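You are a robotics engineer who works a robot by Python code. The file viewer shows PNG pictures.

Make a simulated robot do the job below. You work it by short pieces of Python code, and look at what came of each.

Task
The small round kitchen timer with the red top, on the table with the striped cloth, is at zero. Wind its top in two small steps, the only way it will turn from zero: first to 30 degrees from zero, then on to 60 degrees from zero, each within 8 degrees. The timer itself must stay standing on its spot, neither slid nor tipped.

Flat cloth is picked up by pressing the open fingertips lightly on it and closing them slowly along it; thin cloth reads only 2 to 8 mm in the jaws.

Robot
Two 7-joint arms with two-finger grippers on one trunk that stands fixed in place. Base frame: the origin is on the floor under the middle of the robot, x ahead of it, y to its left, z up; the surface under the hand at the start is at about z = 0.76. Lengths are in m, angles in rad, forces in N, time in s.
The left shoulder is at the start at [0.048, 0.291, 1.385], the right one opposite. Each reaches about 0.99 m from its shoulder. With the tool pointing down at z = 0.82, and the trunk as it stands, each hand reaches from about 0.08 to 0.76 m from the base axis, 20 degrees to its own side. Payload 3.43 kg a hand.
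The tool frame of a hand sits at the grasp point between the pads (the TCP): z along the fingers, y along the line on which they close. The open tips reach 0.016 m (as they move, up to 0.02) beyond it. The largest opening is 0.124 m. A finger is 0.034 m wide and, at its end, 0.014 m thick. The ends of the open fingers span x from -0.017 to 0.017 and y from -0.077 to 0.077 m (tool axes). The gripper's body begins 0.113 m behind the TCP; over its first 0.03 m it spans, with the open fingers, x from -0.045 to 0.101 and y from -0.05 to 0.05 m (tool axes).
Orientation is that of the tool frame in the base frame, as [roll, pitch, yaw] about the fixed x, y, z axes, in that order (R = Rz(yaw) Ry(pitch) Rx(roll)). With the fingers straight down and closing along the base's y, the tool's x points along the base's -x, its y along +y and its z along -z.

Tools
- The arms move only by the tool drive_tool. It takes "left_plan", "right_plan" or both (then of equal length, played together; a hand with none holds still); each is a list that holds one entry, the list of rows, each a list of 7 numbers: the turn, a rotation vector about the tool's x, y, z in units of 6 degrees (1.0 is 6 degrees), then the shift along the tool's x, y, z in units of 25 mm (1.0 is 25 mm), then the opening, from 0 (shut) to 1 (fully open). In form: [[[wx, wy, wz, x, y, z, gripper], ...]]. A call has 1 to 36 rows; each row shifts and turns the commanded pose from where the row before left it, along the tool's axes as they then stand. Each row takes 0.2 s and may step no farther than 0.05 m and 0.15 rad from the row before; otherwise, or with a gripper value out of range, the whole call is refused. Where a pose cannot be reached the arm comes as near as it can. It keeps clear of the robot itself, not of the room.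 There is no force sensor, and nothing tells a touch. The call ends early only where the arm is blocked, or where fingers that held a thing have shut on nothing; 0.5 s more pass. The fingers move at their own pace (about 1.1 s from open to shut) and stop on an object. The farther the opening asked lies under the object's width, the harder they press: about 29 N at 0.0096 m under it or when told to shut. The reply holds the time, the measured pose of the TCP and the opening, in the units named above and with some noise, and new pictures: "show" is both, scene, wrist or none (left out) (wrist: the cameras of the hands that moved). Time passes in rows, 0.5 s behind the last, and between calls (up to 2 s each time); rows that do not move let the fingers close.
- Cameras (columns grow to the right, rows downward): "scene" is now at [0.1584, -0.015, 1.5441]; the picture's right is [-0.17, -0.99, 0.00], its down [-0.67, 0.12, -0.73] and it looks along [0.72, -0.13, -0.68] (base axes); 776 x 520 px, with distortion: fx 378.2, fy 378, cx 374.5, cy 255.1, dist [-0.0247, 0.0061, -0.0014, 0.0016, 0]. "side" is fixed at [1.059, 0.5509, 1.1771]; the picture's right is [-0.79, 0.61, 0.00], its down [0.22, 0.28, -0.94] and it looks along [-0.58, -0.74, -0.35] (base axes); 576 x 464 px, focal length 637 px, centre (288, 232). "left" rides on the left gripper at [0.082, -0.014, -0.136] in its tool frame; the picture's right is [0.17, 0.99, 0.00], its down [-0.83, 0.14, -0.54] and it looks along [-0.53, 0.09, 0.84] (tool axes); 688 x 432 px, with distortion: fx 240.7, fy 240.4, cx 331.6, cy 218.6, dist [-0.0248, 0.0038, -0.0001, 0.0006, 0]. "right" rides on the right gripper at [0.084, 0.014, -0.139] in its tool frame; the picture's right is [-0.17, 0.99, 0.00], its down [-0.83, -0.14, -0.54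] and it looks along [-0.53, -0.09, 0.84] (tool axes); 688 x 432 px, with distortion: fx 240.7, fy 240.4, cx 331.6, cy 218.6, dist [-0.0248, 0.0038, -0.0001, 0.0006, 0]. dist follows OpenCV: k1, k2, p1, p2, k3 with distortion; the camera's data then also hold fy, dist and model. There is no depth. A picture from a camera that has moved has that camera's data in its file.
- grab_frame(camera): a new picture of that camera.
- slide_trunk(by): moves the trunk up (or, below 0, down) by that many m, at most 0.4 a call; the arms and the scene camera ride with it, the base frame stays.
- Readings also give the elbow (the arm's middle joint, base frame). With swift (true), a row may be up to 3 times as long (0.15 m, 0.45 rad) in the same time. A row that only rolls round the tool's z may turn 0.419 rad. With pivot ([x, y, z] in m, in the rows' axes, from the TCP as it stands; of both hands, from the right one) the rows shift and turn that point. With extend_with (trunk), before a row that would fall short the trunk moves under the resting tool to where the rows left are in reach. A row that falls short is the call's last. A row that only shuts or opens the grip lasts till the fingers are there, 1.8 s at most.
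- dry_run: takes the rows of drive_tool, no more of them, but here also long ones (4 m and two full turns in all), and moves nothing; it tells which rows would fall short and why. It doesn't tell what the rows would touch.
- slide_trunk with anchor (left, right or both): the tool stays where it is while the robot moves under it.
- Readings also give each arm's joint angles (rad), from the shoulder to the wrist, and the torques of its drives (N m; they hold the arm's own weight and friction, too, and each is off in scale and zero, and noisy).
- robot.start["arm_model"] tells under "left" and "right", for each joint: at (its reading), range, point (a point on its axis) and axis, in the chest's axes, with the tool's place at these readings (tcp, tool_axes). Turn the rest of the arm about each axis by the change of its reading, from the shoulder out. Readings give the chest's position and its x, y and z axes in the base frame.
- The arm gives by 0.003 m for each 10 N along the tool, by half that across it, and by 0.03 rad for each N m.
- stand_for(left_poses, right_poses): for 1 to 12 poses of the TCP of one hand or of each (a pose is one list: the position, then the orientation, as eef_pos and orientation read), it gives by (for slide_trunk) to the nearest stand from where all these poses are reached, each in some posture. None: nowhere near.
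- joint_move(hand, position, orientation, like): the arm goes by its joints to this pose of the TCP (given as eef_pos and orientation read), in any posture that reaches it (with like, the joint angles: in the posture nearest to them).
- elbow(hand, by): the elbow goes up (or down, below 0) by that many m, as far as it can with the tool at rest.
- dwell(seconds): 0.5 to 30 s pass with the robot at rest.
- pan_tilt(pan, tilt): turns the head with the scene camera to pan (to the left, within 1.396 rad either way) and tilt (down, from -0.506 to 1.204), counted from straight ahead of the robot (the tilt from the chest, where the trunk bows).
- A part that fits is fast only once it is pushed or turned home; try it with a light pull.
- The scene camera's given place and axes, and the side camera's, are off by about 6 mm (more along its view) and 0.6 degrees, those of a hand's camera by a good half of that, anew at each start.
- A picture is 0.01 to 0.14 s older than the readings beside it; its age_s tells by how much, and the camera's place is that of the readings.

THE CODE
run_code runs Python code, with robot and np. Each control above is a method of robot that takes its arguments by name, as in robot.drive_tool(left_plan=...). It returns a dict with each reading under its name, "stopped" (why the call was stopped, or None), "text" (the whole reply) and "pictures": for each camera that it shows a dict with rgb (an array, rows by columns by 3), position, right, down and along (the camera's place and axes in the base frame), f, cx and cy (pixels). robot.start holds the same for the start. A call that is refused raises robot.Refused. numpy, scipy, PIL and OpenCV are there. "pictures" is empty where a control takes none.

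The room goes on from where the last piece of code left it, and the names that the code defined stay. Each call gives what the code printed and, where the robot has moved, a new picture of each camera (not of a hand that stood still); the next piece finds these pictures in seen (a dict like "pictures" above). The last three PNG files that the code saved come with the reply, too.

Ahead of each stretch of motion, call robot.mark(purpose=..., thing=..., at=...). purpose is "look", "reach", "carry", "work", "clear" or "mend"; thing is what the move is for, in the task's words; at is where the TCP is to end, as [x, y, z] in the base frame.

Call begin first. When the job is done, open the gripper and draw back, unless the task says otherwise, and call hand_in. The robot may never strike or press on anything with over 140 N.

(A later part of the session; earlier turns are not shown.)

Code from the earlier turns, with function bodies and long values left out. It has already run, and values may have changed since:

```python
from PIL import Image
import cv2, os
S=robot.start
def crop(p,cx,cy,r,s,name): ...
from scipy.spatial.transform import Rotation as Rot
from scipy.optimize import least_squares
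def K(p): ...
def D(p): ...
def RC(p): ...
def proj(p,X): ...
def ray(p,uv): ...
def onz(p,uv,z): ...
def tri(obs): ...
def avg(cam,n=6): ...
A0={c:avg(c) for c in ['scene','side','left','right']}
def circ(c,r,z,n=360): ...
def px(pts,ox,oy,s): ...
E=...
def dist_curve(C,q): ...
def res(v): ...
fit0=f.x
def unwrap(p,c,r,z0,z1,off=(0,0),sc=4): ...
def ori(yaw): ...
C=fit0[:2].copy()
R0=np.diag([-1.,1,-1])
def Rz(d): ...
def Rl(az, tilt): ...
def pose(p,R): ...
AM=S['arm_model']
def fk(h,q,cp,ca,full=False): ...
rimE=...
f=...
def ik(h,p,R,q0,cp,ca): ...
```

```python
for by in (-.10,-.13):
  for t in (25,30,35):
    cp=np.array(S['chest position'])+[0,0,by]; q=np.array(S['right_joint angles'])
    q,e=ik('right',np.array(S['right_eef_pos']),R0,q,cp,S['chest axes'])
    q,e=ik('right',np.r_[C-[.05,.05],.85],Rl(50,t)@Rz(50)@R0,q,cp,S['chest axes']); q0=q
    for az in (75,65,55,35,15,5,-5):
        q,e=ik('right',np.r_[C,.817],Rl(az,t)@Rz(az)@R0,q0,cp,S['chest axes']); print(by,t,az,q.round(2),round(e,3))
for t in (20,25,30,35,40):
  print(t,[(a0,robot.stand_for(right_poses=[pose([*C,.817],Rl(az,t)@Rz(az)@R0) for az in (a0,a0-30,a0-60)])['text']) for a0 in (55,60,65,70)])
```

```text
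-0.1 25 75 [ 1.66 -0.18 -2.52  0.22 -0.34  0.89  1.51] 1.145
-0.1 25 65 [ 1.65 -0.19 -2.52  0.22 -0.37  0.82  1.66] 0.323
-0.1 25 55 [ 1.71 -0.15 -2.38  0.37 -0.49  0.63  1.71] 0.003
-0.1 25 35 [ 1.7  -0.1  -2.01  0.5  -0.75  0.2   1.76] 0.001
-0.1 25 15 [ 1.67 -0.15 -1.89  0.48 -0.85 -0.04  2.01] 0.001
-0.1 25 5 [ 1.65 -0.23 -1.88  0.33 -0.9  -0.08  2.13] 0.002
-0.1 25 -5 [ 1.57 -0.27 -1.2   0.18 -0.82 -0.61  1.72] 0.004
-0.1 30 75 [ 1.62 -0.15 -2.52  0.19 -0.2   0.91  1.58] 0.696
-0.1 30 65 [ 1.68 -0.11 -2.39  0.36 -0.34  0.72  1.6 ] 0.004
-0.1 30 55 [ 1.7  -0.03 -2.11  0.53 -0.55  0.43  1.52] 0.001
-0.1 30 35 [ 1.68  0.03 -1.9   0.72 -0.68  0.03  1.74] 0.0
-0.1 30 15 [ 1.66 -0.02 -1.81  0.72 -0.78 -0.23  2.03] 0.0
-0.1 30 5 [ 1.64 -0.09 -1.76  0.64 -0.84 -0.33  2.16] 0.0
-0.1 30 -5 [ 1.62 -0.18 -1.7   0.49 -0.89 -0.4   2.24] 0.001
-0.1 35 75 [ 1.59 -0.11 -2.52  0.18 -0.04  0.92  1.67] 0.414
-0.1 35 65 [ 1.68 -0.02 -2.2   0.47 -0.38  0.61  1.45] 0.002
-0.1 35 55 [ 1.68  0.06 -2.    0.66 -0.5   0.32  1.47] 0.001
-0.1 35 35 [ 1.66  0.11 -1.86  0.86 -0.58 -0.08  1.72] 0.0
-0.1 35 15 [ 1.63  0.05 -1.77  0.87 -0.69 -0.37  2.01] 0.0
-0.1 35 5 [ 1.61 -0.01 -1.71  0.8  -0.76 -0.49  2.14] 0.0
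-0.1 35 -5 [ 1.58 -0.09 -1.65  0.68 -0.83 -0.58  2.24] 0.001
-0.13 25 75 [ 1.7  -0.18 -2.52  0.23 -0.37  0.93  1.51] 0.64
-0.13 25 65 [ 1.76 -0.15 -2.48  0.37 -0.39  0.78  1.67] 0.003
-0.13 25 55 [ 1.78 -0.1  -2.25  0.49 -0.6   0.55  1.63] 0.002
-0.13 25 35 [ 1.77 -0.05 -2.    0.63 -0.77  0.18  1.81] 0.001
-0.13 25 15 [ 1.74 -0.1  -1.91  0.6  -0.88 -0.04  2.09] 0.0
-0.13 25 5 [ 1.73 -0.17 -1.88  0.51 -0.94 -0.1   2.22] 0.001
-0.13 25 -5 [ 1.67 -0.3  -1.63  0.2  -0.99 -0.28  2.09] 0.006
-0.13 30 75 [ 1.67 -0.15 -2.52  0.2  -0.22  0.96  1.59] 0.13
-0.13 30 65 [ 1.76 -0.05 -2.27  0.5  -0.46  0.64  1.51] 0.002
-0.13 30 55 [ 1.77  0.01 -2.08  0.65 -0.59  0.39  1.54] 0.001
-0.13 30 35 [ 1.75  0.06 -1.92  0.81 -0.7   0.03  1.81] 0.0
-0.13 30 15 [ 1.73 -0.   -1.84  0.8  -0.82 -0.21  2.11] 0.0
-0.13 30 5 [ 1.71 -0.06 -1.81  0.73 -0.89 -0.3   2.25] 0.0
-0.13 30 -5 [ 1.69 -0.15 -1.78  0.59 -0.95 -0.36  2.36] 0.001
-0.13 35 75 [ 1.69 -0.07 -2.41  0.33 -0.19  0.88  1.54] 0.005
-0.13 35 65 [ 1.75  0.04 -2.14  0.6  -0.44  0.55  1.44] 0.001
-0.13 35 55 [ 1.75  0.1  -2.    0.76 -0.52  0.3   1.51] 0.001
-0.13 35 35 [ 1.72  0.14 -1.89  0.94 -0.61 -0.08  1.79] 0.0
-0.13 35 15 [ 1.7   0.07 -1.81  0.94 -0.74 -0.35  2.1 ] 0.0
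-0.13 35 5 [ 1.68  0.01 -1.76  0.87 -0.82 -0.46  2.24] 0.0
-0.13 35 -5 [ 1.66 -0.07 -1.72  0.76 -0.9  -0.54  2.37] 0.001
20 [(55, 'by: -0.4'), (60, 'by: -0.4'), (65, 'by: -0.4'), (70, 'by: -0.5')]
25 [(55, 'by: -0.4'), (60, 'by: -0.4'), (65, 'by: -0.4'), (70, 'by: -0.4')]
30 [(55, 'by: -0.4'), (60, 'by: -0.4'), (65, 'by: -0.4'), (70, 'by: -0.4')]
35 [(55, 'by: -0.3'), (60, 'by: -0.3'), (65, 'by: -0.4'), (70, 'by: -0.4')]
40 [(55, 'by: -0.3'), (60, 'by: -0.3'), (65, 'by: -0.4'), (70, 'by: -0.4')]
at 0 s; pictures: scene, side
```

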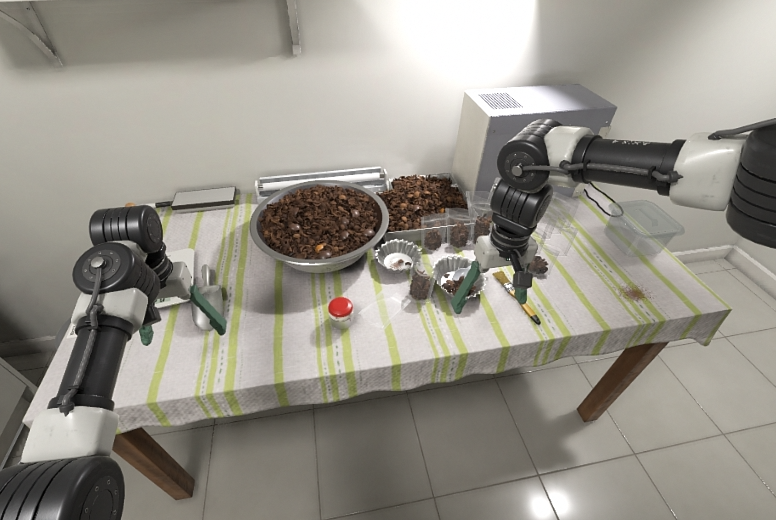

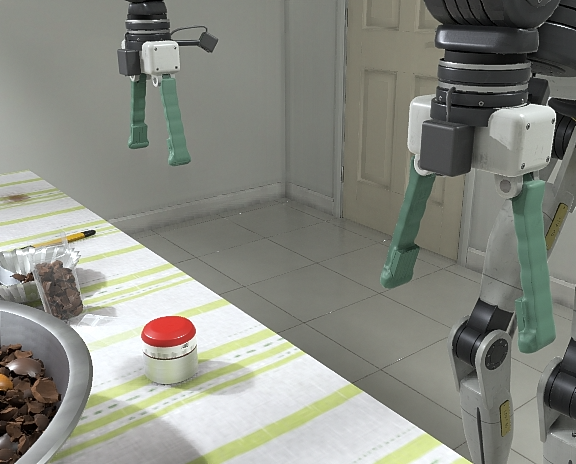

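```python
from scipy.spatial.transform import Slerp
def rows_from(p0,Ra,path):
    rows=[];p=np.array(p0,float);R=Ra
    for p1,R1,g in path:
        w=Rot.from_matrix(R.T@R1).as_rotvec()/np.radians(6); d=R.T@(np.array(p1)-p)/.025
        rows.append([float(x) for x in (*w,*d,g)]);p=np.array(p1,float);R=R1
    return rows
def seg(p0,Ra,p1,Rb,n,g0,g1=None,ease=True):
    g1=g0 if g1 is None else g1
    sl=Slerp([0,1],Rot.from_matrix([Ra,Rb])); out=[]
    for i in range(1,n+1):
        s=i/n
        if ease: s=0.5*s+0.5*(3*s*s-2*s**3)
        out.append((np.array(p0)+(np.array(p1)-p0)*s,sl(s).as_matrix(),g0+(g1-g0)*s))
    return out
def Rg(az,t): return Rl(az,t)@Rz(az)@R0
pr=np.array(S['right_eef_pos']);Rr=Rot.from_euler('xyz',S['right_orientation']).as_matrix()
for t,az in [(30,55),(30,25),(30,-5),(35,55),(35,25),(35,-5),(45,55),(45,25),(45,-5)]:
    r=robot.dry_run(right_plan=[rows_from(pr,Rr,seg(pr,Rr,np.r_[C,.817],Rg(az,t),12,1.))]); print(t,az,r['text'],'\n')
```

```text
30 55 right hand would fall short: row 11, 12 (row 11: joint 3 at its end (1 is at the shoulder); short by 0.01 m and 0.017 rad; the last pose is in reach with the trunk moved by -0.1 m; with extend_with the robot looks for a place from which the rows are in reach) 

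30 25 every row is in reach 

30 -5 right hand would fall short: row 12 (row 12: the arm is stretched; short by 0.009 m and 0.017 rad; the last pose is in reach with the trunk moved by -0.1 m; with extend_with the robot looks for a place from which the rows are in reach) 

35 55 right hand would fall short: row 12 (row 12: joint 3 at its end (1 is at the shoulder); short by 0.017 m and 0.052 rad; the last pose is in reach with the trunk moved by -0.1 m; with extend_with the robot looks for a place from which the rows are in reach) 

35 25 every row is in reach 

35 -5 right hand would fall short: row 12 (row 12: the arm would meet the robot's body; short by 0.009 m and 0.017 rad; another posture of the arm reaches the last pose; with extend_with the robot looks for a place from which the rows are in reach) 

45 55 right hand would fall short: row 12 (row 12: the arm is stretched; short by 0.007 m and 0.017 rad; the last pose is in reach with the trunk moved by -0.1 m; with extend_with the robot looks for a place from which the rows are in reach) 

45 25 every row is in reach 

45 -5 every row is in reach
at 0 s; pictures: scene, side
```

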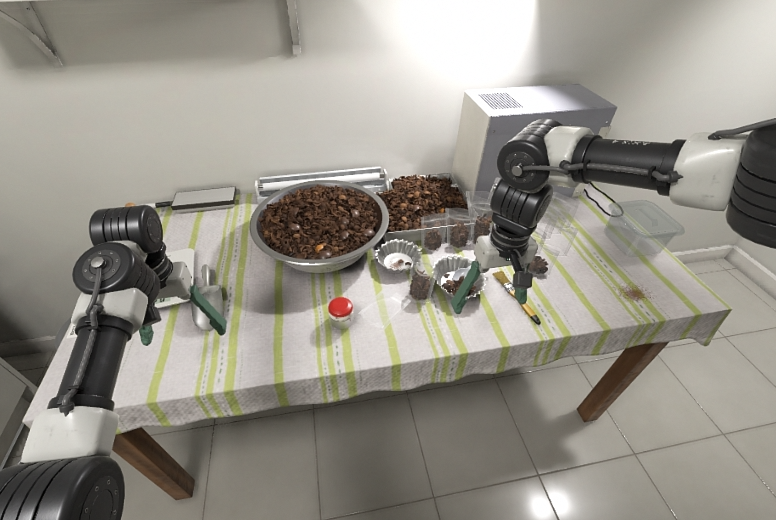

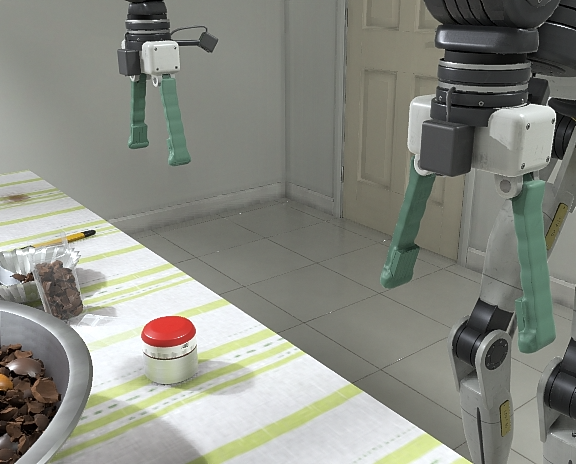

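```python
robot.mark(purpose="reach",thing="the red top of the kitchen timer",at=[float(C[0]),float(C[1]),.817])
r=robot.slide_trunk(by=-0.12,anchor="right"); print(r['text']); last=r
def cur(r,h='right'): return np.array(r[h+'_eef_pos']),Rot.from_euler('xyz',r[h+'_orientation']).as_matrix()
pr,Rr=cur(r)
for t in (22,25,28,30):
  for a0 in (55,60,65):
    G=np.r_[C,.817]; R=Rg(a0,t); pre=G-R[:,2]*.06
    path=seg(pr,Rr,pre,R,14,1.)+seg(pre,R,G,R,4,1.)+[(G,Rg(a0-a,t),1.) for a in range(5,66,5)]
    Re=path[-1][1]; path+=seg(G,Re,G-Re[:,2]*.08,Re,4,1.)
    print(t,a0,robot.dry_run(right_plan=[rows_from(pr,Rr,path)])['text'])
```

```text
time_s: 2.1
left_eef_pos: [0.6252, 0.2644, 0.7812]
left_orientation: [3.138, -0.111, 3.139]
left_width: 0.1241
left_joint angles: [1.021, -0.019, -0.052, 1.295, 0.037, -1.934, 0.019]
left_joint torques: [30.19, 0.75, -0.32, 14.91, -0.02, 0.15, -0.37]
left_elbow: [0.3009, 0.2797, 0.9673]
left hand out of reach, approached as far as the arm can: row 1 (row 1: the arm would meet the robot's body; short by 0.028 m and 0.0 rad)
right_eef_pos: [0.622, -0.3413, 0.9527]
right_orientation: [3.142, 0.0, -3.141]
right_width: 0.124
right_joint angles: [2.15, 0.668, -1.744, 1.452, -1.459, 0.08, 2.353]
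right_joint torques: [18.52, -2.44, 12.71, 1.14, -0.1, 0.1, 0.44]
right_elbow: [0.3976, -0.5039, 1.3051]
trunk travel left (down, up): [-0.44, 0.151]
chest position: [0.0613, -0.0003, 1.2932]
chest axes: [[0.8808, 0.0, -0.4736], [0.0, 1.0, 0.0], [0.4736, 0.0, 0.8808]]
head pan, tilt: [-0.173, 0.75]
the left hand was carried 0.034 m aside
22 55 every row is in reach
22 60 every row is in reach
22 65 every row is in reach
25 55 every row is in reach
25 60 every row is in reach
25 65 every row is in reach
28 55 every row is in reach
28 60 every row is in reach
28 65 every row is in reach
30 55 every row is in reach
30 60 every row is in reach
30 65 every row is in reach
at 2 s; pictures: scene, left, side
```

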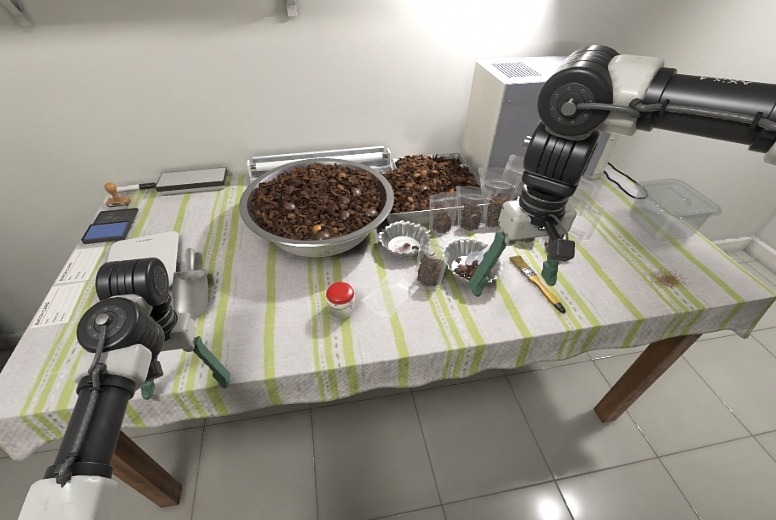

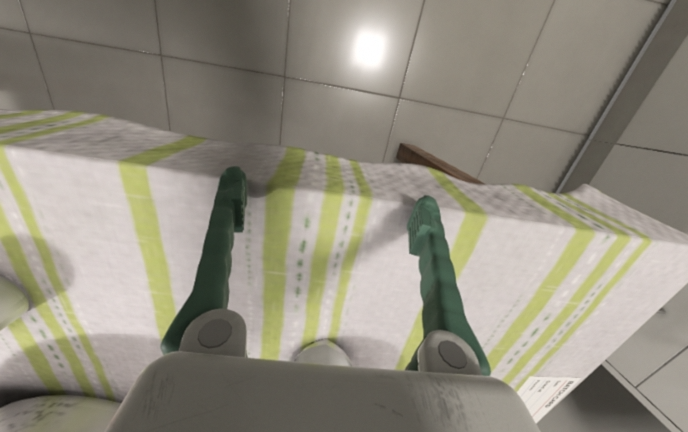

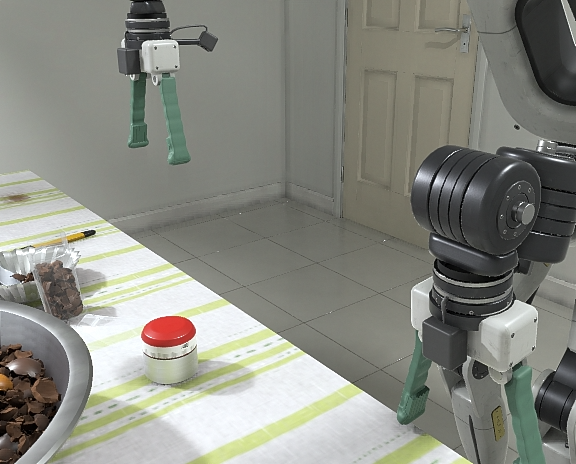

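```python
pl,Rlf=cur(last,'left')
for t,dz,dx in [(0,.06,0),(10,.06,0),(15,.07,.0),(20,.08,0.0)]:
    print(t,dz,robot.dry_run(left_plan=[rows_from(pl,Rlf,seg(pl,Rlf,pl+[dx,0,dz],Rg(0,t),8,1.))])['text'])
cp=np.array(last['chest position']);ca=last['chest axes']
for t in (0,5,10,15,18,20):
  for a0 in (50,55,60):
    G=np.r_[C,.817]; R=Rg(a0,t); pre=G-R[:,2]*.06
    path=seg(pr,Rr,pre,R,14,1.)+seg(pre,R,G,R,4,1.)+[(G,Rg(a0-a,t),1.) for a in range(5,66,5)]
    Re=path[-1][1]; path+=seg(G,Re,G-Re[:,2]*.08,Re,4,1.)
    print(t,a0,robot.dry_run(right_plan=[rows_from(pr,Rr,path)])['text'][:200])
  q=np.array([1.95,0,-2.1,.7,-.8,.3,2.])
  for az in (55,25,-5):
    q1,e=ik('right',G,Rg(az,t),q,cp,ca);print('   ',az,q1.round(2),round(e,3))
crop(seen['side'],410,410,50,8,'a.png')
```

```text
0 0.06 left hand would fall short: row 5, 6, 7, 8 (row 5: the arm would meet the robot's body; short by 0.009 m and 0.017 rad; another posture of the arm reaches the last pose; with extend_with the robot looks for a place from which the rows are in reach)
10 0.06 every row is in reach
15 0.07 every row is in reach
20 0.08 every row is in reach
0 50 right hand would fall short: row 11, 12, 13, 14, 16, 17 (row 11: joint 3 at its end (1 is at the shoulder); short by 0.017 m and 0.035 rad; no clear posture reaches the last pose from here; it does wi
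0 55 right hand would fall short: row 11, 12, 13, 14, 16, 17, 34 (row 11: joint 3 at its end (1 is at the shoulder); short by 0.018 m and 0.052 rad; the last pose is in reach with the trunk moved by -0.1 m
0 60 right hand would fall short: row 11, 12, 13, 14, 16, 17 (row 11: joint 3 at its end (1 is at the shoulder); short by 0.017 m and 0.052 rad; no clear posture reaches the last pose from here; it does wi
    55 [ 1.93 -0.31 -2.52  0.33 -0.89  0.71  1.64] 3.051
    25 [ 1.93 -0.31 -2.52  0.33 -0.89  0.71  2.16] 3.053
    -5 [ 1.93 -0.31 -2.52  0.33 -0.89  0.71  2.69] 3.053
5 50 right hand would fall short: row 13, 14, 15, 16, 17, 18, 27, 28, 29, 30, 31, 32, 33, 34 (row 13: joint 3 at its end (1 is at the shoulder); short by 0.02 m and 0.052 rad; another posture of the arm re
5 55 right hand would fall short: row 13, 14, 15, 16, 17, 31, 33, 34, 35 (row 13: joint 3 at its end (1 is at the shoulder); short by 0.02 m and 0.052 rad; another posture of the arm reaches the last pose;
5 60 right hand would fall short: row 12, 13, 14, 15, 16, 17, 18, 29, 30, 31, 32, 33, 34 (row 12: joint 3 at its end (1 is at the shoulder); short by 0.005 m and 0.017 rad; another posture of the arm reach
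    55 [ 1.91 -0.3  -2.52  0.32 -0.81  0.73  1.67] 2.025
    25 [ 1.91 -0.31 -2.52  0.32 -0.84  0.69  2.18] 1.899
    -5 [ 1.91 -0.33 -2.52  0.32 -0.88  0.65  2.69] 2.093
10 50 right hand would fall short: row 16, 17, 18, 27, 28, 29, 30, 31, 33, 34, 35 (row 16: joint 3 at its end (1 is at the shoulder); short by 0.009 m and 0.0 rad; another posture of the arm reaches the las
10 55 right hand would fall short: row 16, 17, 18, 24, 28, 29, 30, 31, 33, 34, 35 (row 16: joint 3 at its end (1 is at the shoulder); short by 0.017 m and 0.0 rad; another posture of the arm reaches the las
10 60 right hand would fall short: row 15, 16, 17, 18, 27, 30, 31, 33, 34, 35 (row 15: joint 3 at its end (1 is at the shoulder); short by 0.007 m and 0.0 rad; another posture of the arm reaches the last po
    55 [ 1.9  -0.28 -2.52  0.3  -0.74  0.74  1.69] 0.996
    25 [ 1.9  -0.31 -2.52  0.3  -0.8   0.66  2.2 ] 0.74
    -5 [ 1.9  -0.35 -2.52  0.3  -0.88  0.58  2.7 ] 1.159
15 50 right hand would fall short: row 29, 30, 31, 34, 35 (row 29: the arm would meet the robot's body; short by 0.0 m and 0.087 rad; another posture of the arm reaches the last pose; with extend_with the r
15 55 right hand would fall short: row 30, 31, 34, 35 (row 30: the arm would meet the robot's body; short by 0.001 m and 0.087 rad; another posture of the arm reaches the last pose; with extend_with the rob
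15 60 right hand would fall short: row 31, 34, 35 (row 31: the arm would meet the robot's body; short by 0.0 m and 0.087 rad; another posture of the arm reaches the last pose; with extend_with the robot loo
    55 [ 1.91 -0.24 -2.52  0.36 -0.62  0.72  1.76] 0.003
    25 [ 1.92 -0.25 -2.33  0.41 -0.82  0.45  2.12] 0.001
    -5 [ 1.74 -0.28 -0.77  0.1  -0.79 -0.87  1.41] 0.005
18 50 right hand would fall short: row 29, 30, 31 (row 29: the arm would meet the robot's body; short by 0.0 m and 0.087 rad; another posture of the arm reaches the last pose; with extend_with the robot loo
18 55 right hand would fall short: row 30, 31 (row 30: the arm would meet the robot's body; short by 0.001 m and 0.087 rad; another posture of the arm reaches the last pose; with extend_with the robot looks
18 60 every row is in reach
    55 [ 1.95 -0.15 -2.37  0.52 -0.63  0.57  1.71] 0.001
    25 [ 1.93 -0.15 -2.14  0.58 -0.84  0.23  2.07] 0.0
    -5 [ 1.77 -0.29 -1.15  0.11 -0.96 -0.6   1.74] 0.006
20 50 right hand would fall short: row 30, 31 (row 30: the arm would meet the robot's body; short by 0.001 m and 0.087 rad; another posture of the arm reaches the last pose; with extend_with the robot looks
20 55 right hand would fall short: row 31 (row 31: the arm would meet the robot's body; short by 0.001 m and 0.087 rad; another posture of the arm reaches the last pose; with extend_with the robot looks for
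20 60 every row is in reach
    55 [ 1.95 -0.1  -2.29  0.59 -0.63  0.49  1.68] 0.0
    25 [ 1.94 -0.1  -2.11  0.68 -0.81  0.15  2.09] 0.0
    -5 [ 1.88 -0.27 -2.07  0.4  -0.99  0.06  2.48] 0.0
at 2 s; pictures: scene, side, a.png
```

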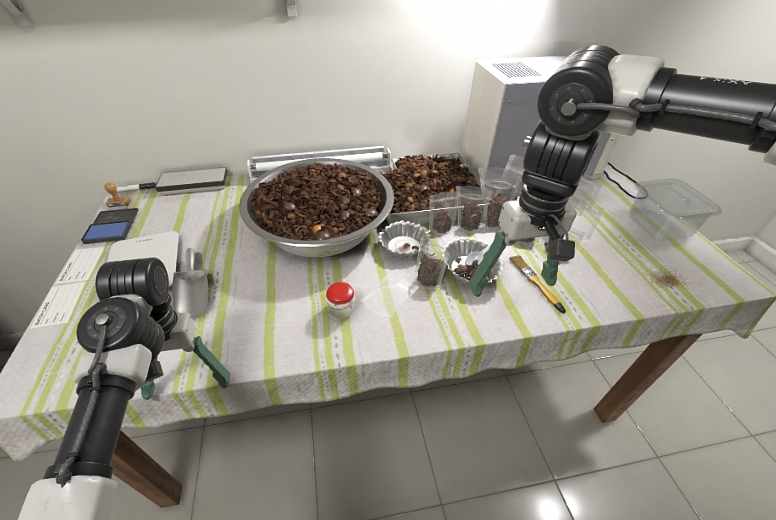

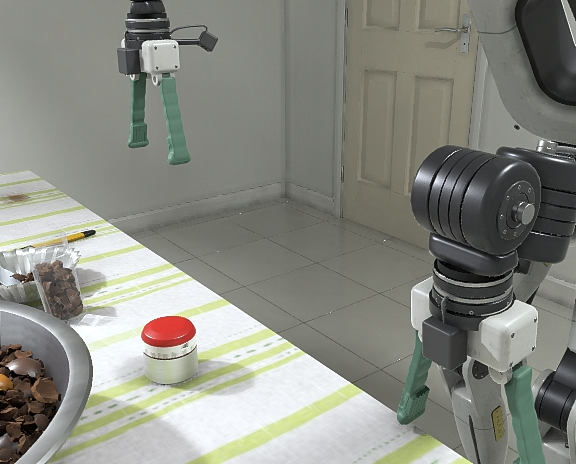

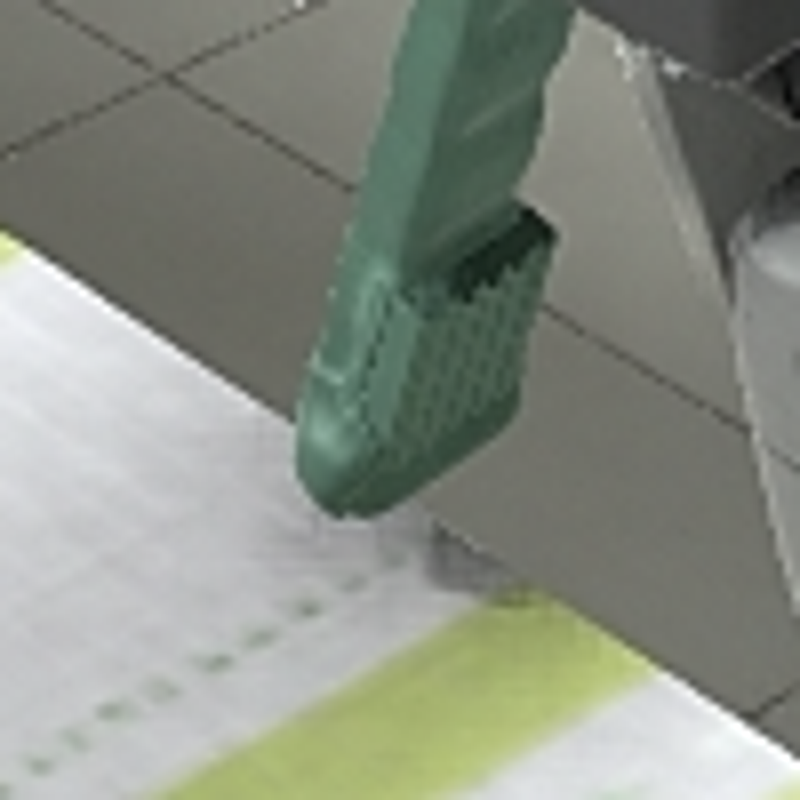

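```python
T=25;a0=60
G=np.r_[C,.817]; R=Rg(a0,T); pre=G-R[:,2]*.05
n=13
rp=rows_from(pr,Rr,seg(pr,Rr,pre,R,n,1.,.8))
lp=rows_from(pl,Rlf,seg(pl,Rlf,pl+[0,0,.075],Rg(0,17),n,1.))
d=robot.dry_run(left_plan=[lp],right_plan=[rp])['text'];print(d)
if d.startswith('every'):
    robot.mark(purpose="reach",thing="the red top of the kitchen timer",at=[float(x) for x in pre])
    last=robot.drive_tool(left_plan=[lp],right_plan=[rp]);print(last['text'])
    cmd=(pre.copy(),R.copy())
    A1={c:avg(c) for c in ['scene','side','left','right']}
    print(pre,Rot.from_matrix(R).as_euler('xyz'))
    u=proj(A1['right'],np.r_[C,.795])[0].astype(int);crop(A1['right'],u[0],u[1],70,7,'a.png')
```

```text
every row is in reach
time_s: 5.2
left_eef_pos: [0.6246, 0.2653, 0.8566]
left_orientation: [-3.135, 0.294, -3.138]
left_width: 0.1241
left_joint angles: [0.829, 0.003, -0.075, 1.792, 0.042, -1.833, 0.038]
left_joint torques: [24.62, 0.15, 0.01, 14.56, -0.11, 0.52, -0.42]
left_elbow: [0.2367, 0.2897, 0.9297]
right_eef_pos: [0.7627, -0.0577, 0.8622]
right_orientation: [3.136, 0.43, -2.097]
right_width: 0.0988
right_joint angles: [2.025, 0.117, -2.053, 0.895, -0.709, 0.328, 1.503]
right_joint torques: [21.51, -0.55, 10.72, 0.26, 0.99, 0.05, 0.48]
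right_elbow: [0.4665, -0.309, 1.2531]
left joints allow a turn about the tool's z of: [1.92, -3.665]
right joints allow a turn about the tool's z of: [3.142, -4.887]
trunk travel left (down, up): [-0.44, 0.151]
chest position: [0.0616, -0.0002, 1.2928]
chest axes: [[0.8805, 0.0, -0.4741], [-0.0001, 1.0, -0.0001], [0.4741, 0.0001, 0.8805]]
head pan, tilt: [-0.173, 0.75]
[ 0.76346413 -0.05562143  0.86231539] [-3.14159265  0.43633231 -2.0943951 ]
at 5 s; pictures: scene, right, left, side, a.png
```

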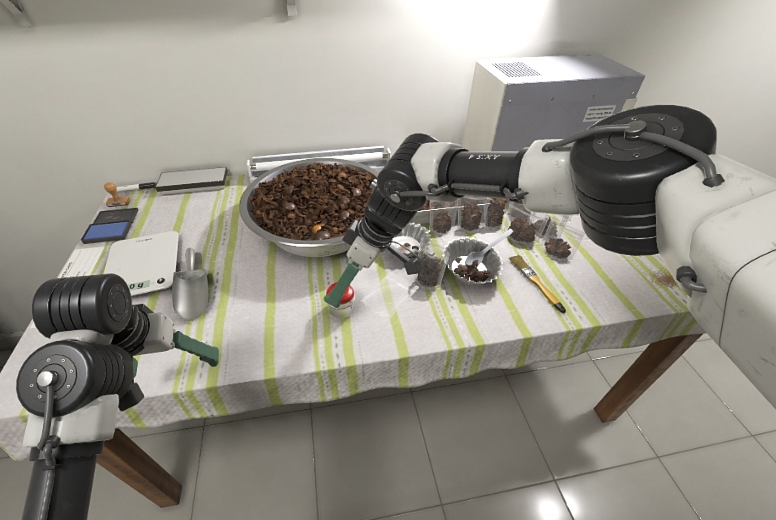

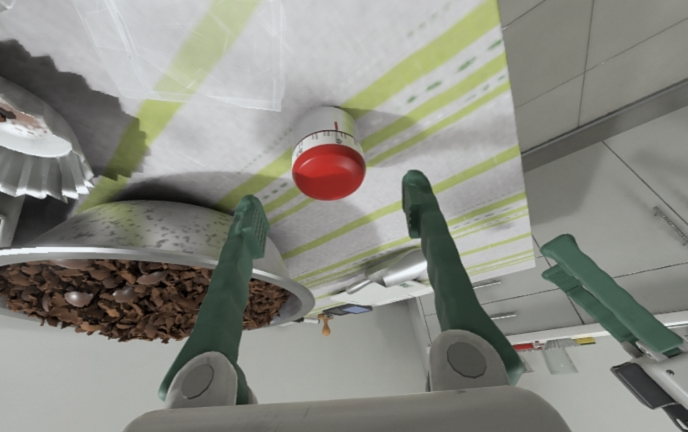

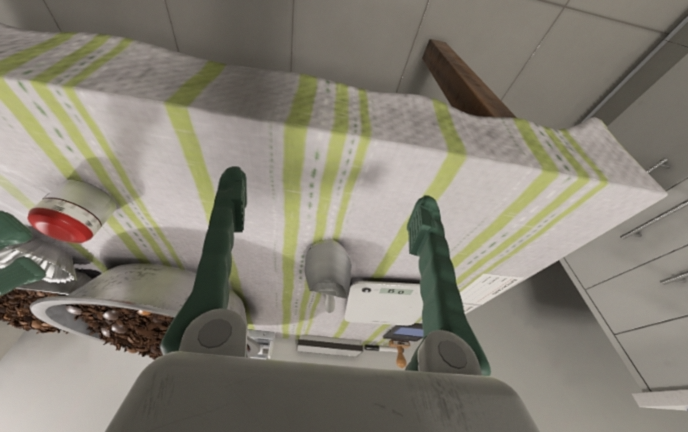

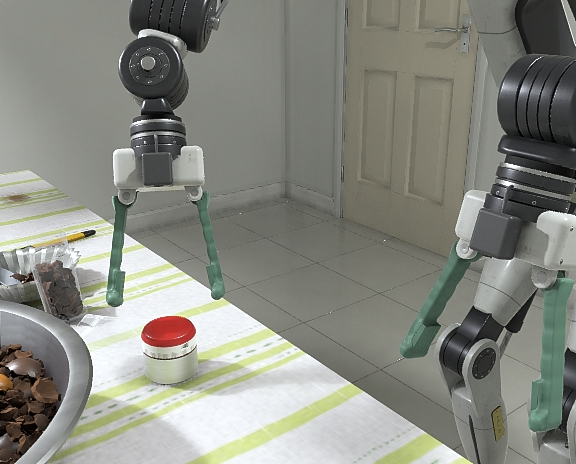

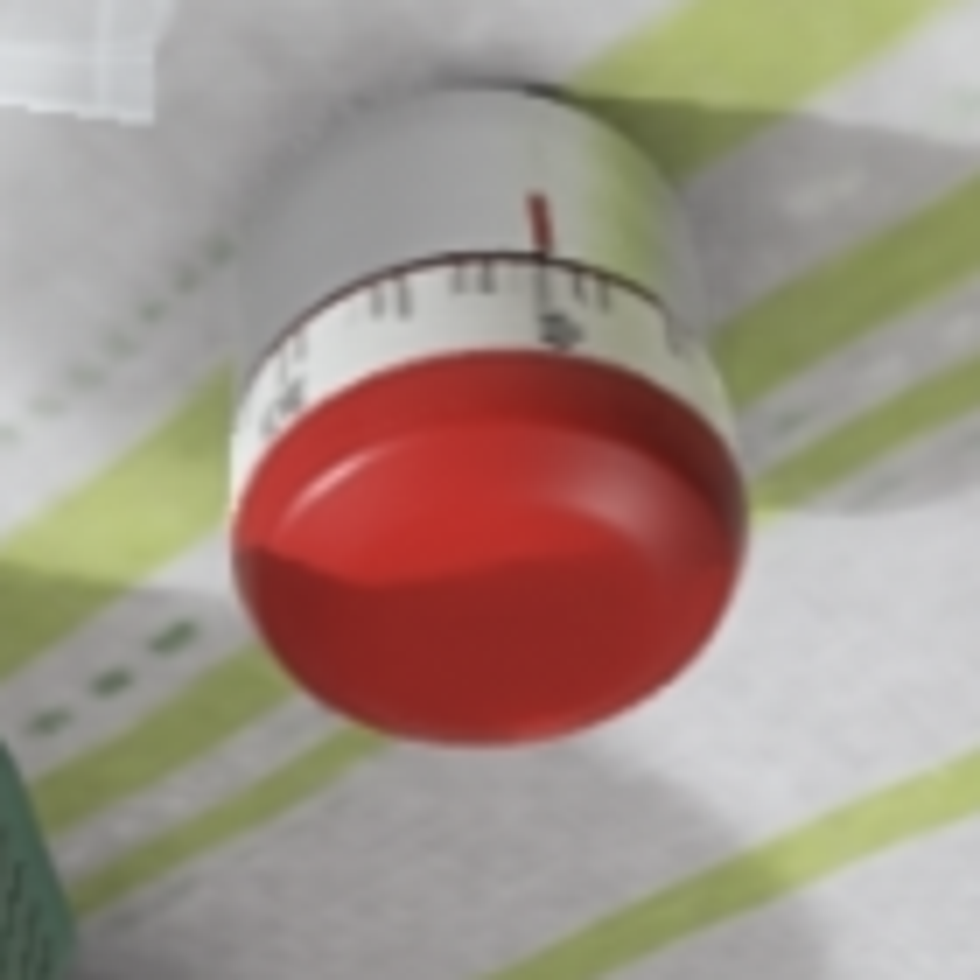

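```python
print(u)
p=A1['right']
E1=dict(seam=px([(250,378),(285,333),(330,298),(390,270),(450,258),(500,256),(560,262),(620,281),(660,303)],u[0]-70,u[1]-70,7),
        red=px([(236,520),(262,460),(310,408),(380,368),(450,351),(510,348),(580,356),(650,383),(710,430),(743,490)],u[0]-70,u[1]-70,7),
        bot=px([(260,190),(305,138),(360,105),(440,86),(500,84),(560,96),(630,130),(675,180)],u[0]-70,u[1]-70,7))
def res1(v):
    zs=dict(bot=v[2],seam=v[3],red=v[4])
    return np.concatenate([dist_curve(proj(p,circ(v[:2],.0311,zs[n])),q) for n,q in E1.items()])
f=least_squares(res1,[*C,.758,.791,.8067],x_scale=.001);print(f.x,f.cost)
im=unwrap(p,f.x[:2],.0311,f.x[3]-.015,f.x[4]+.008,sc=8)[:,150*8:320*8]
Image.fromarray(im).save('a.png')
Image.fromarray(A1['side']['rgb']).crop((95,170,245,400)).resize((750,1150),Image.BICUBIC).save('b.png')
Image.fromarray(A1['left']['rgb']).crop((0,165,130,295)).resize((1040,1040),Image.BICUBIC).save('c.png')
for k in A1: print(k,A1[k]['position'])
print(robot.grab_frame(camera='right')['text'])
```

```text
[329 164]
[ 0.77104266 -0.04359433  0.76204616  0.79561406  0.81139276] 1.2591387005433787
scene [ 0.2076 -0.0148  1.4368]
side [1.059  0.5509 1.1771]
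left [0.5077 0.2519 0.9629]
right [ 0.6839 -0.1652  0.9543]
taken
at 5 s; pictures: a.png, b.png, c.png
```

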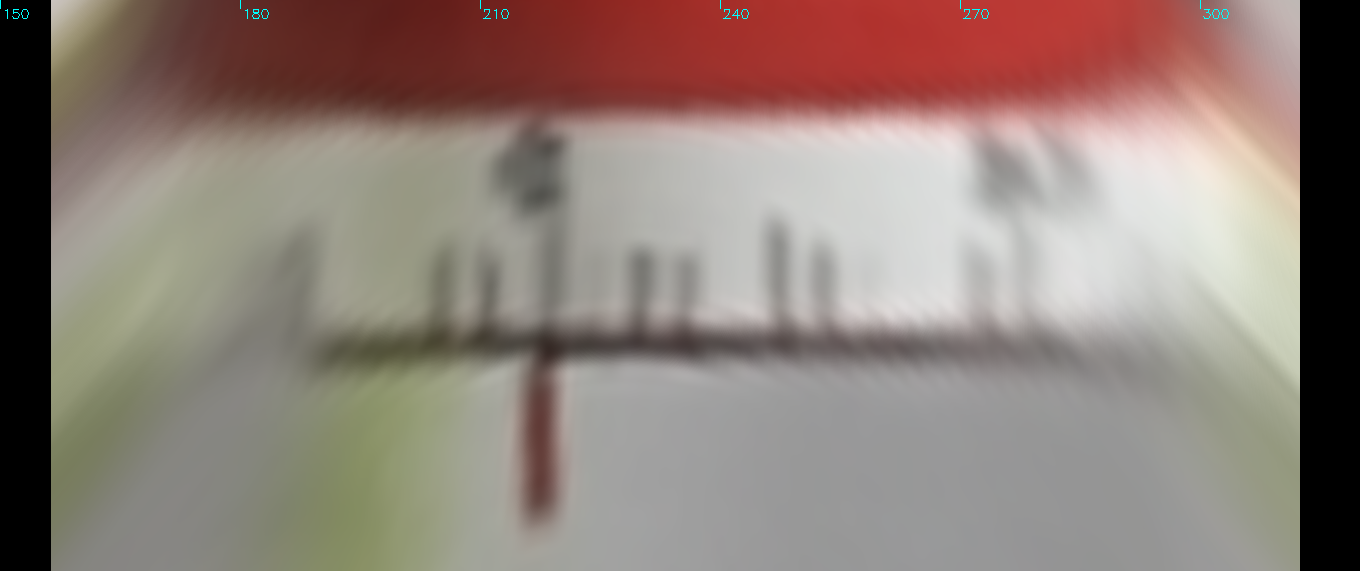

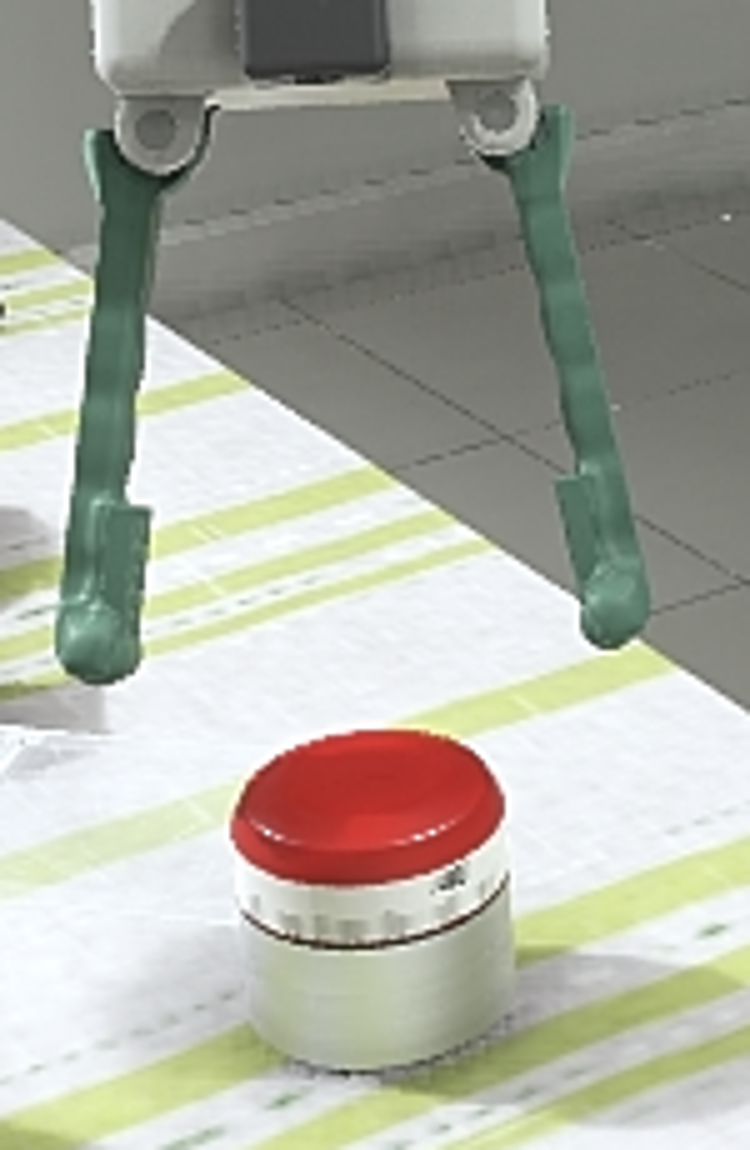

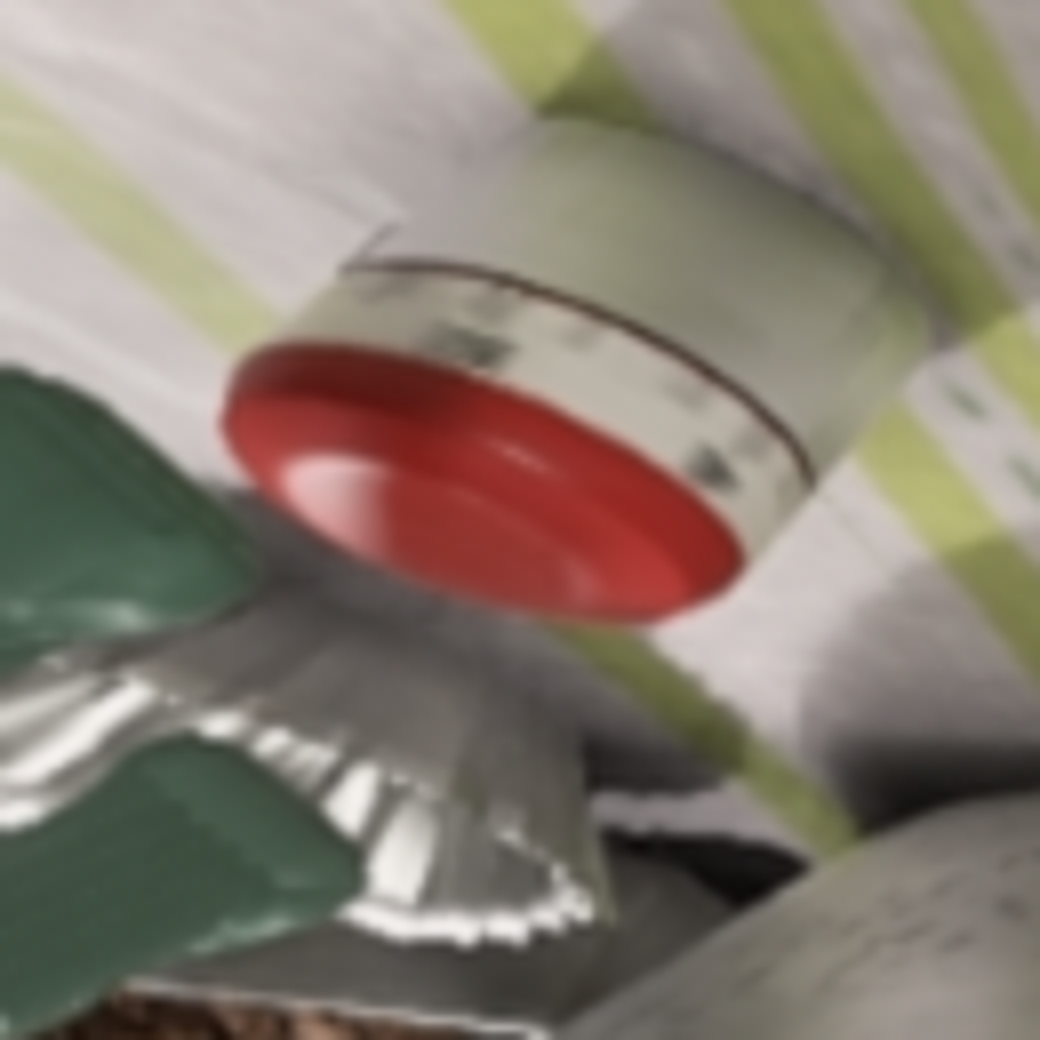

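```python
a=np.array(Image.fromarray(A1['right']['rgb']).crop((220,185,280,265)).resize((600,800),Image.BICUBIC))
b=np.array(Image.fromarray(A1['right']['rgb']).crop((390,160,450,240)).resize((600,800),Image.BICUBIC))
Image.fromarray(np.hstack([a,b])).save('a.png')
crop(A1['scene'],345,290,40,12,'b.png')
```

```text
at 5 s; pictures: a.png, b.png
```

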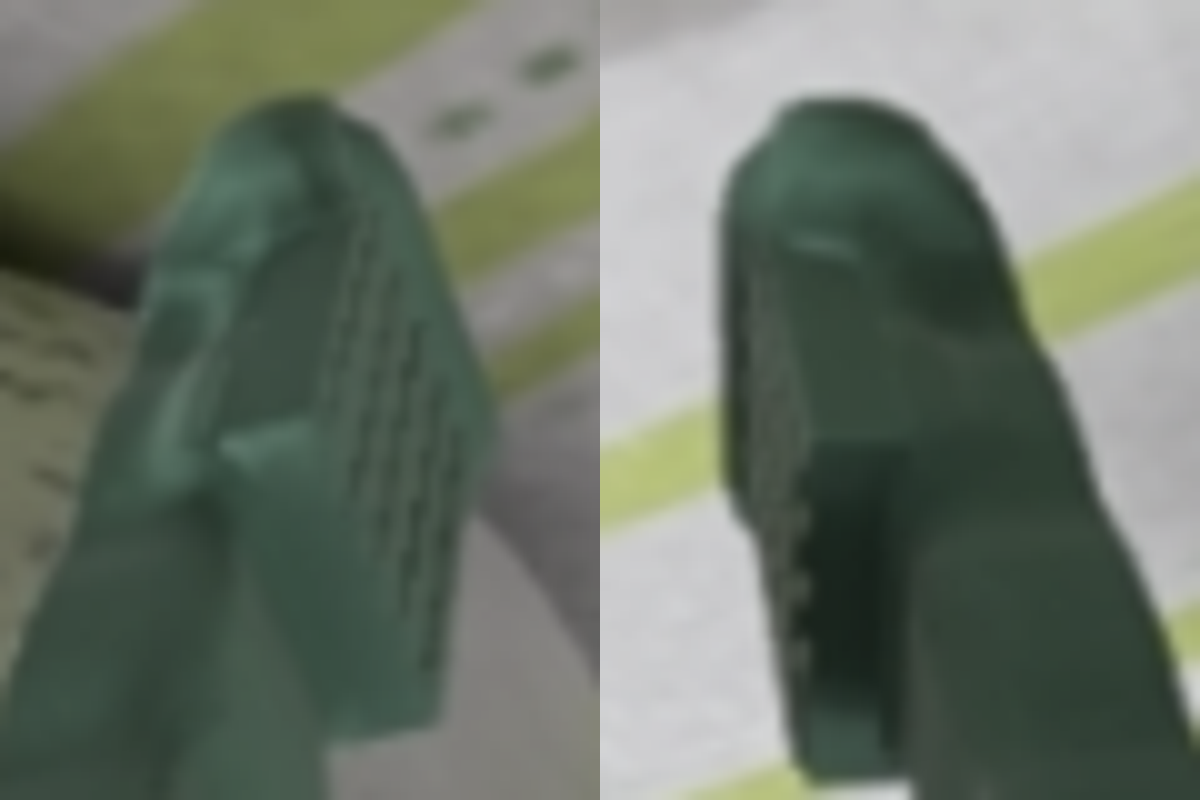

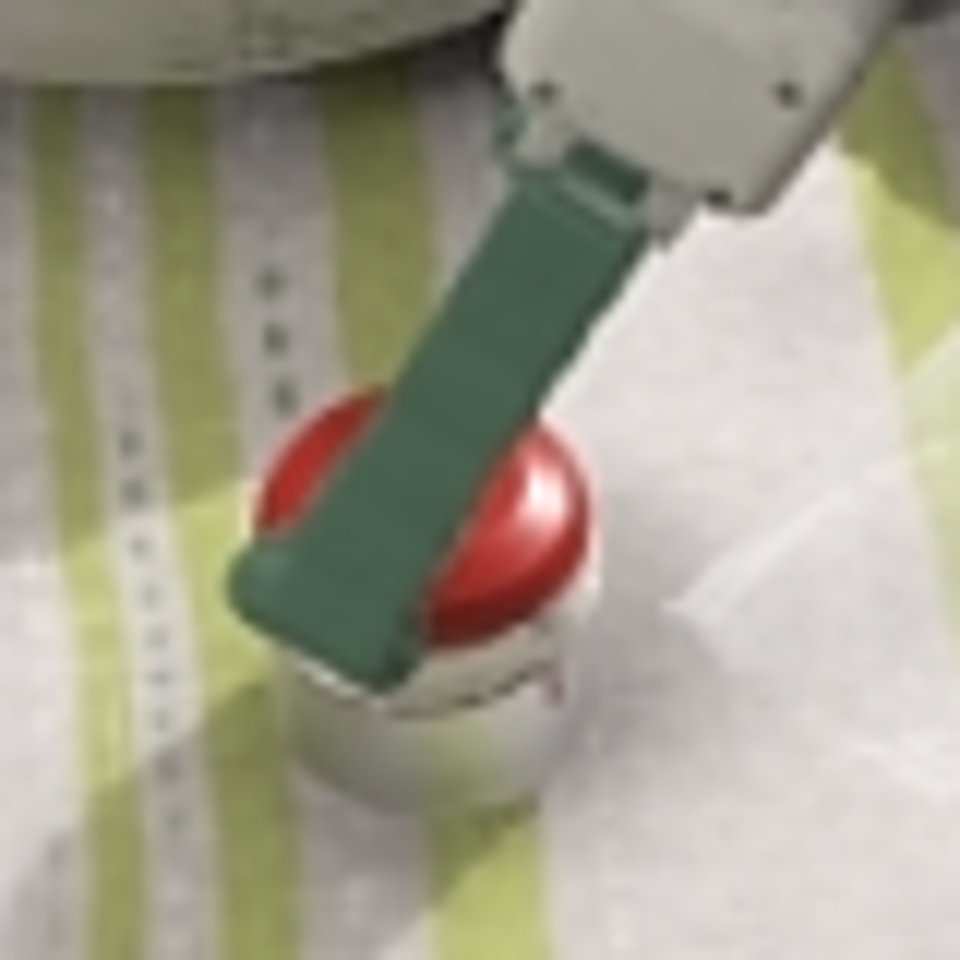

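```python
circ_obs=[('side',A0['side'],E['side']),('right',A0['right'],E['right']),('left',A0['left'],E['left']),('right',A1['right'],E1),
 ('left',A1['left'],dict(seam=px([(345,270),(420,265),(500,280),(600,315),(700,370),(770,425),(812,478)],0,165,8),
                         red=px([(240,365),(300,342),(380,347),(480,372),(580,417),(680,482),(735,540)],0,165,8),
                         bot=px([(560,120),(640,124),(740,160),(840,225),(920,300)],0,165,8))),
 ('scene',A1['scene'],dict(seam=px([(390,715),(440,712),(490,698),(530,672)],305,250,12),red=px([(256,520),(440,646),(500,632),(555,595),(588,530)],305,250,12))),
 ('scene',A0['scene'],dict(red=px([(258,400),(285,465),(350,512),(430,528),(520,512),(590,470),(630,390)],311,282,15)))]
H0r=(*cur(S),.124);H0l=(*cur(S,'left'),.124);H1r=(*cur(last),.0988)
tip_obs=[('side',A1['side'],H1r,-1,px([(55,645),(62,668),(80,682),(100,685),(122,679),(138,658)],95,170,5)),
('side',A1['side'],H1r,1,px([(580,618),(590,640),(610,649),(632,642),(648,618),(650,600)],95,170,5)),
('left',A1['left'],H1r,1,px([(20,367),(70,385),(150,455),(220,520),(255,570),(245,600)],0,165,8)),
('left',A1['left'],H1r,-1,px([(135,750),(180,736),(240,752),(300,797),(350,845),(362,875),(345,903)],0,165,8)),
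('side',A0['side'],H0r,-1,px([(170,810),(180,830),(200,835),(240,831),(280,822),(293,803)],100,10,6)),
('side',A0['side'],H0r,1,px([(408,908),(420,928),(445,937),(490,931),(530,917),(546,893)],100,10,6)),
('side',A0['side'],H0l,-1,px([(82,600),(92,624),(115,634),(160,625),(200,607),(212,585)],360,130,4)),
('side',A0['side'],H0l,1,px([(633,860),(645,884),(675,893),(720,882),(770,855),(783,830)],360,130,4)),
('right',A1['right'],H1r,-1,px([(175,205),(220,128),(270,98),(325,95),(385,140),(430,250),(470,350),(497,425)],220,185,10)),
('right',A1['right'],H1r,1,px([(122,470),(120,350),(122,200),(160,135),(200,100),(260,98),(325,125),(380,190)],390,160,10)),
('scene',A1['scene'],H1r,1,px([(240,552),(228,590),(245,620),(310,658),(375,690),(408,675)],305,250,12))]
names=['side','scene','left','right']
def corr(k,p,v):
    e=v[11+6*names.index(k):17+6*names.index(k)]; M=RC(p); q=dict(p)
    q['position']=p['position']+e[:3]@M; M2=Rot.from_rotvec(e[3:]).as_matrix()@M
    q['right'],q['down'],q['along']=M2; return q
def tipseg(H,s,v):
    y=H[2]/2+.0075; z=v[8]-(y-.037)**2/(2*.125)
    return [H[0]+H[1]@np.array([x,s*y,z]) for x in (-v[9],v[9])]
def resB(v,verbose=False):
    out=[];zs=dict(bot=v[3],seam=v[4],red=v[5],top=v[6])
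    for k,p,ee in circ_obs:
        q=corr(k,p,v)
        for n,uv in ee.items():
            r=dist_curve(proj(q,circ(v[:2],v[7] if n=='top' else v[2],zs[n])),uv); out+=list(r/(1. if n=='bot' else .5))
            if verbose: print(k,n,r.round(1))
    for k,p,H,s,uv in tip_obs:
        q=corr(k,p,v);a,b=tipseg(H,s,v);d=ray(q,uv);a=a-q['position'];b=b-q['position']
        ap=a-d*(d@a)[:,None];bp=b-d*(d@b)[:,None];w=bp-ap
        t=np.clip(-(ap*w).sum(1)/(w*w).sum(1),0,1);r=np.linalg.norm(ap+w*t[:,None],axis=1)-v[10]
        out+=list(r/.001)
        if verbose: print(k,s,(r*1000).round(1))
    for i,k in enumerate(names):
        sg=np.array([.004,.004,.007,.007,.007,.007])*(1 if i<2 else .6); out+=list(v[11+6*i:17+6*i]/sg)
    out+=[(v[8]+v[10]-.02)/.0007]
    return np.array(out)
v0=np.r_[fit0[:8],.013,.01,.007,np.zeros(24)]
fb=least_squares(resB,v0,x_scale=.001);vb=fb.x
print(vb[:11].round(4));print(vb[11:].reshape(4,6).round(4));print(np.sqrt(np.diag(np.linalg.inv(fb.jac.T@fb.jac)))[:11].round(4));_=resB(vb,True)
```

```text
[ 0.7707 -0.0447  0.0308  0.7614  0.7942  0.8098  0.8209  0.0185  0.0123
  0.0099  0.0081]
[[ 0.0024 -0.0031  0.0062  0.0066  0.0044 -0.0066]
 [ 0.0053 -0.0041  0.0022 -0.0036 -0.0057 -0.0014]
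 [-0.0007  0.0009 -0.0097  0.0011  0.0026  0.0012]
 [-0.0008 -0.0025  0.0014  0.0024 -0.0004 -0.0043]]
[0.0003 0.0004 0.0002 0.0007 0.0006 0.0006 0.0007 0.0002 0.0007 0.0004
 0.0003]
side seam [ 0.6  0.1 -0.1 -0.  -0.3 -0.1  0.3  0.6]
side red [-0.  -0.2  0.2  0.1 -0.1 -0.  -0.   0.1 -0. ]
side bot [ 0.3  0.1 -0.1 -0.5 -0.5  0.7]
right seam [ 0.3 -0.  -0.  -0.3  0.   0.2 -0.2]
right red [-0.1 -0.3  0.1  0.1  0.2  0.4 -0.1]
right bot [-0.9  0.   0.9  1. ]
left seam [ 0.3  0.4  0.3  0.1 -0.  -0.2]
left red [-0.   0.3  0.2 -0.4 -0.6 -0.3 -0.1]
left bot [ 0.4  0.5 -0.2 -0. ]
left top [-0.  -0.8 -0.1  0.3  0.2  0.2 -0.2  0.3  0.3  0.3]
right seam [ 0.2  0.1  0.1  0.1 -0.2 -0.3 -0.2 -0.1  0.2]
right red [-0.5 -0.4  0.   0.4  0.2 -0.  -0.1 -0.4 -0.4 -0.2]
right bot [ 0.3  0.3  0.2 -0.3 -0.1  0.1  0.8  1. ]
left seam [ 0.4 -0.1 -0.2 -0.1 -0.4 -0.5  0.2]
left red [-0.1 -0.1  0.3  0.7  0.4  0.  -0.2]
left bot [-0.5  0.  -0.1 -1.  -0.6]
scene seam [ 0.7  0.4  0.2 -0.2]
scene red [-0.1 -0.4 -0.1 -0.1 -0.1]
scene red [-0.1 -0.3 -0.3 -0.3 -0.2  0.1  0.2]
side -1 [ 0.8  0.4  0.3  0.3  0.4 -0.9]
side 1 [-1.   0.   0.6  0.6  0.5  1.1]
left 1 [ 0.3  0.  -0.3 -0.6  0.8  1.4]
left -1 [-0.4  0.2  0.1  0.6  0.1  0.1 -0.3]
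side -1 [-1.1 -0.2 -0.2  0.5  0.4  0.1]
side 1 [ 0.5 -0.3 -0.7 -0.3 -1.5 -0.7]
side -1 [ 0.2  0.4 -0.   0.7  0.3 -0.8]
side 1 [ 0.1  0.3 -0.9 -0.3  0.  -0.6]
right -1 [ 0.2  0.2  0.8  1.   0.2 -0.4 -0.3 -0.3]
right 1 [-0.5 -0.5 -0.6 -0.7 -0.  -0.3 -0.2  0.9]
scene 1 [-0.1  0.3  0.4  0.2  0.1 -0.5]
at 5 s; pictures: none, as the robot has not moved
```

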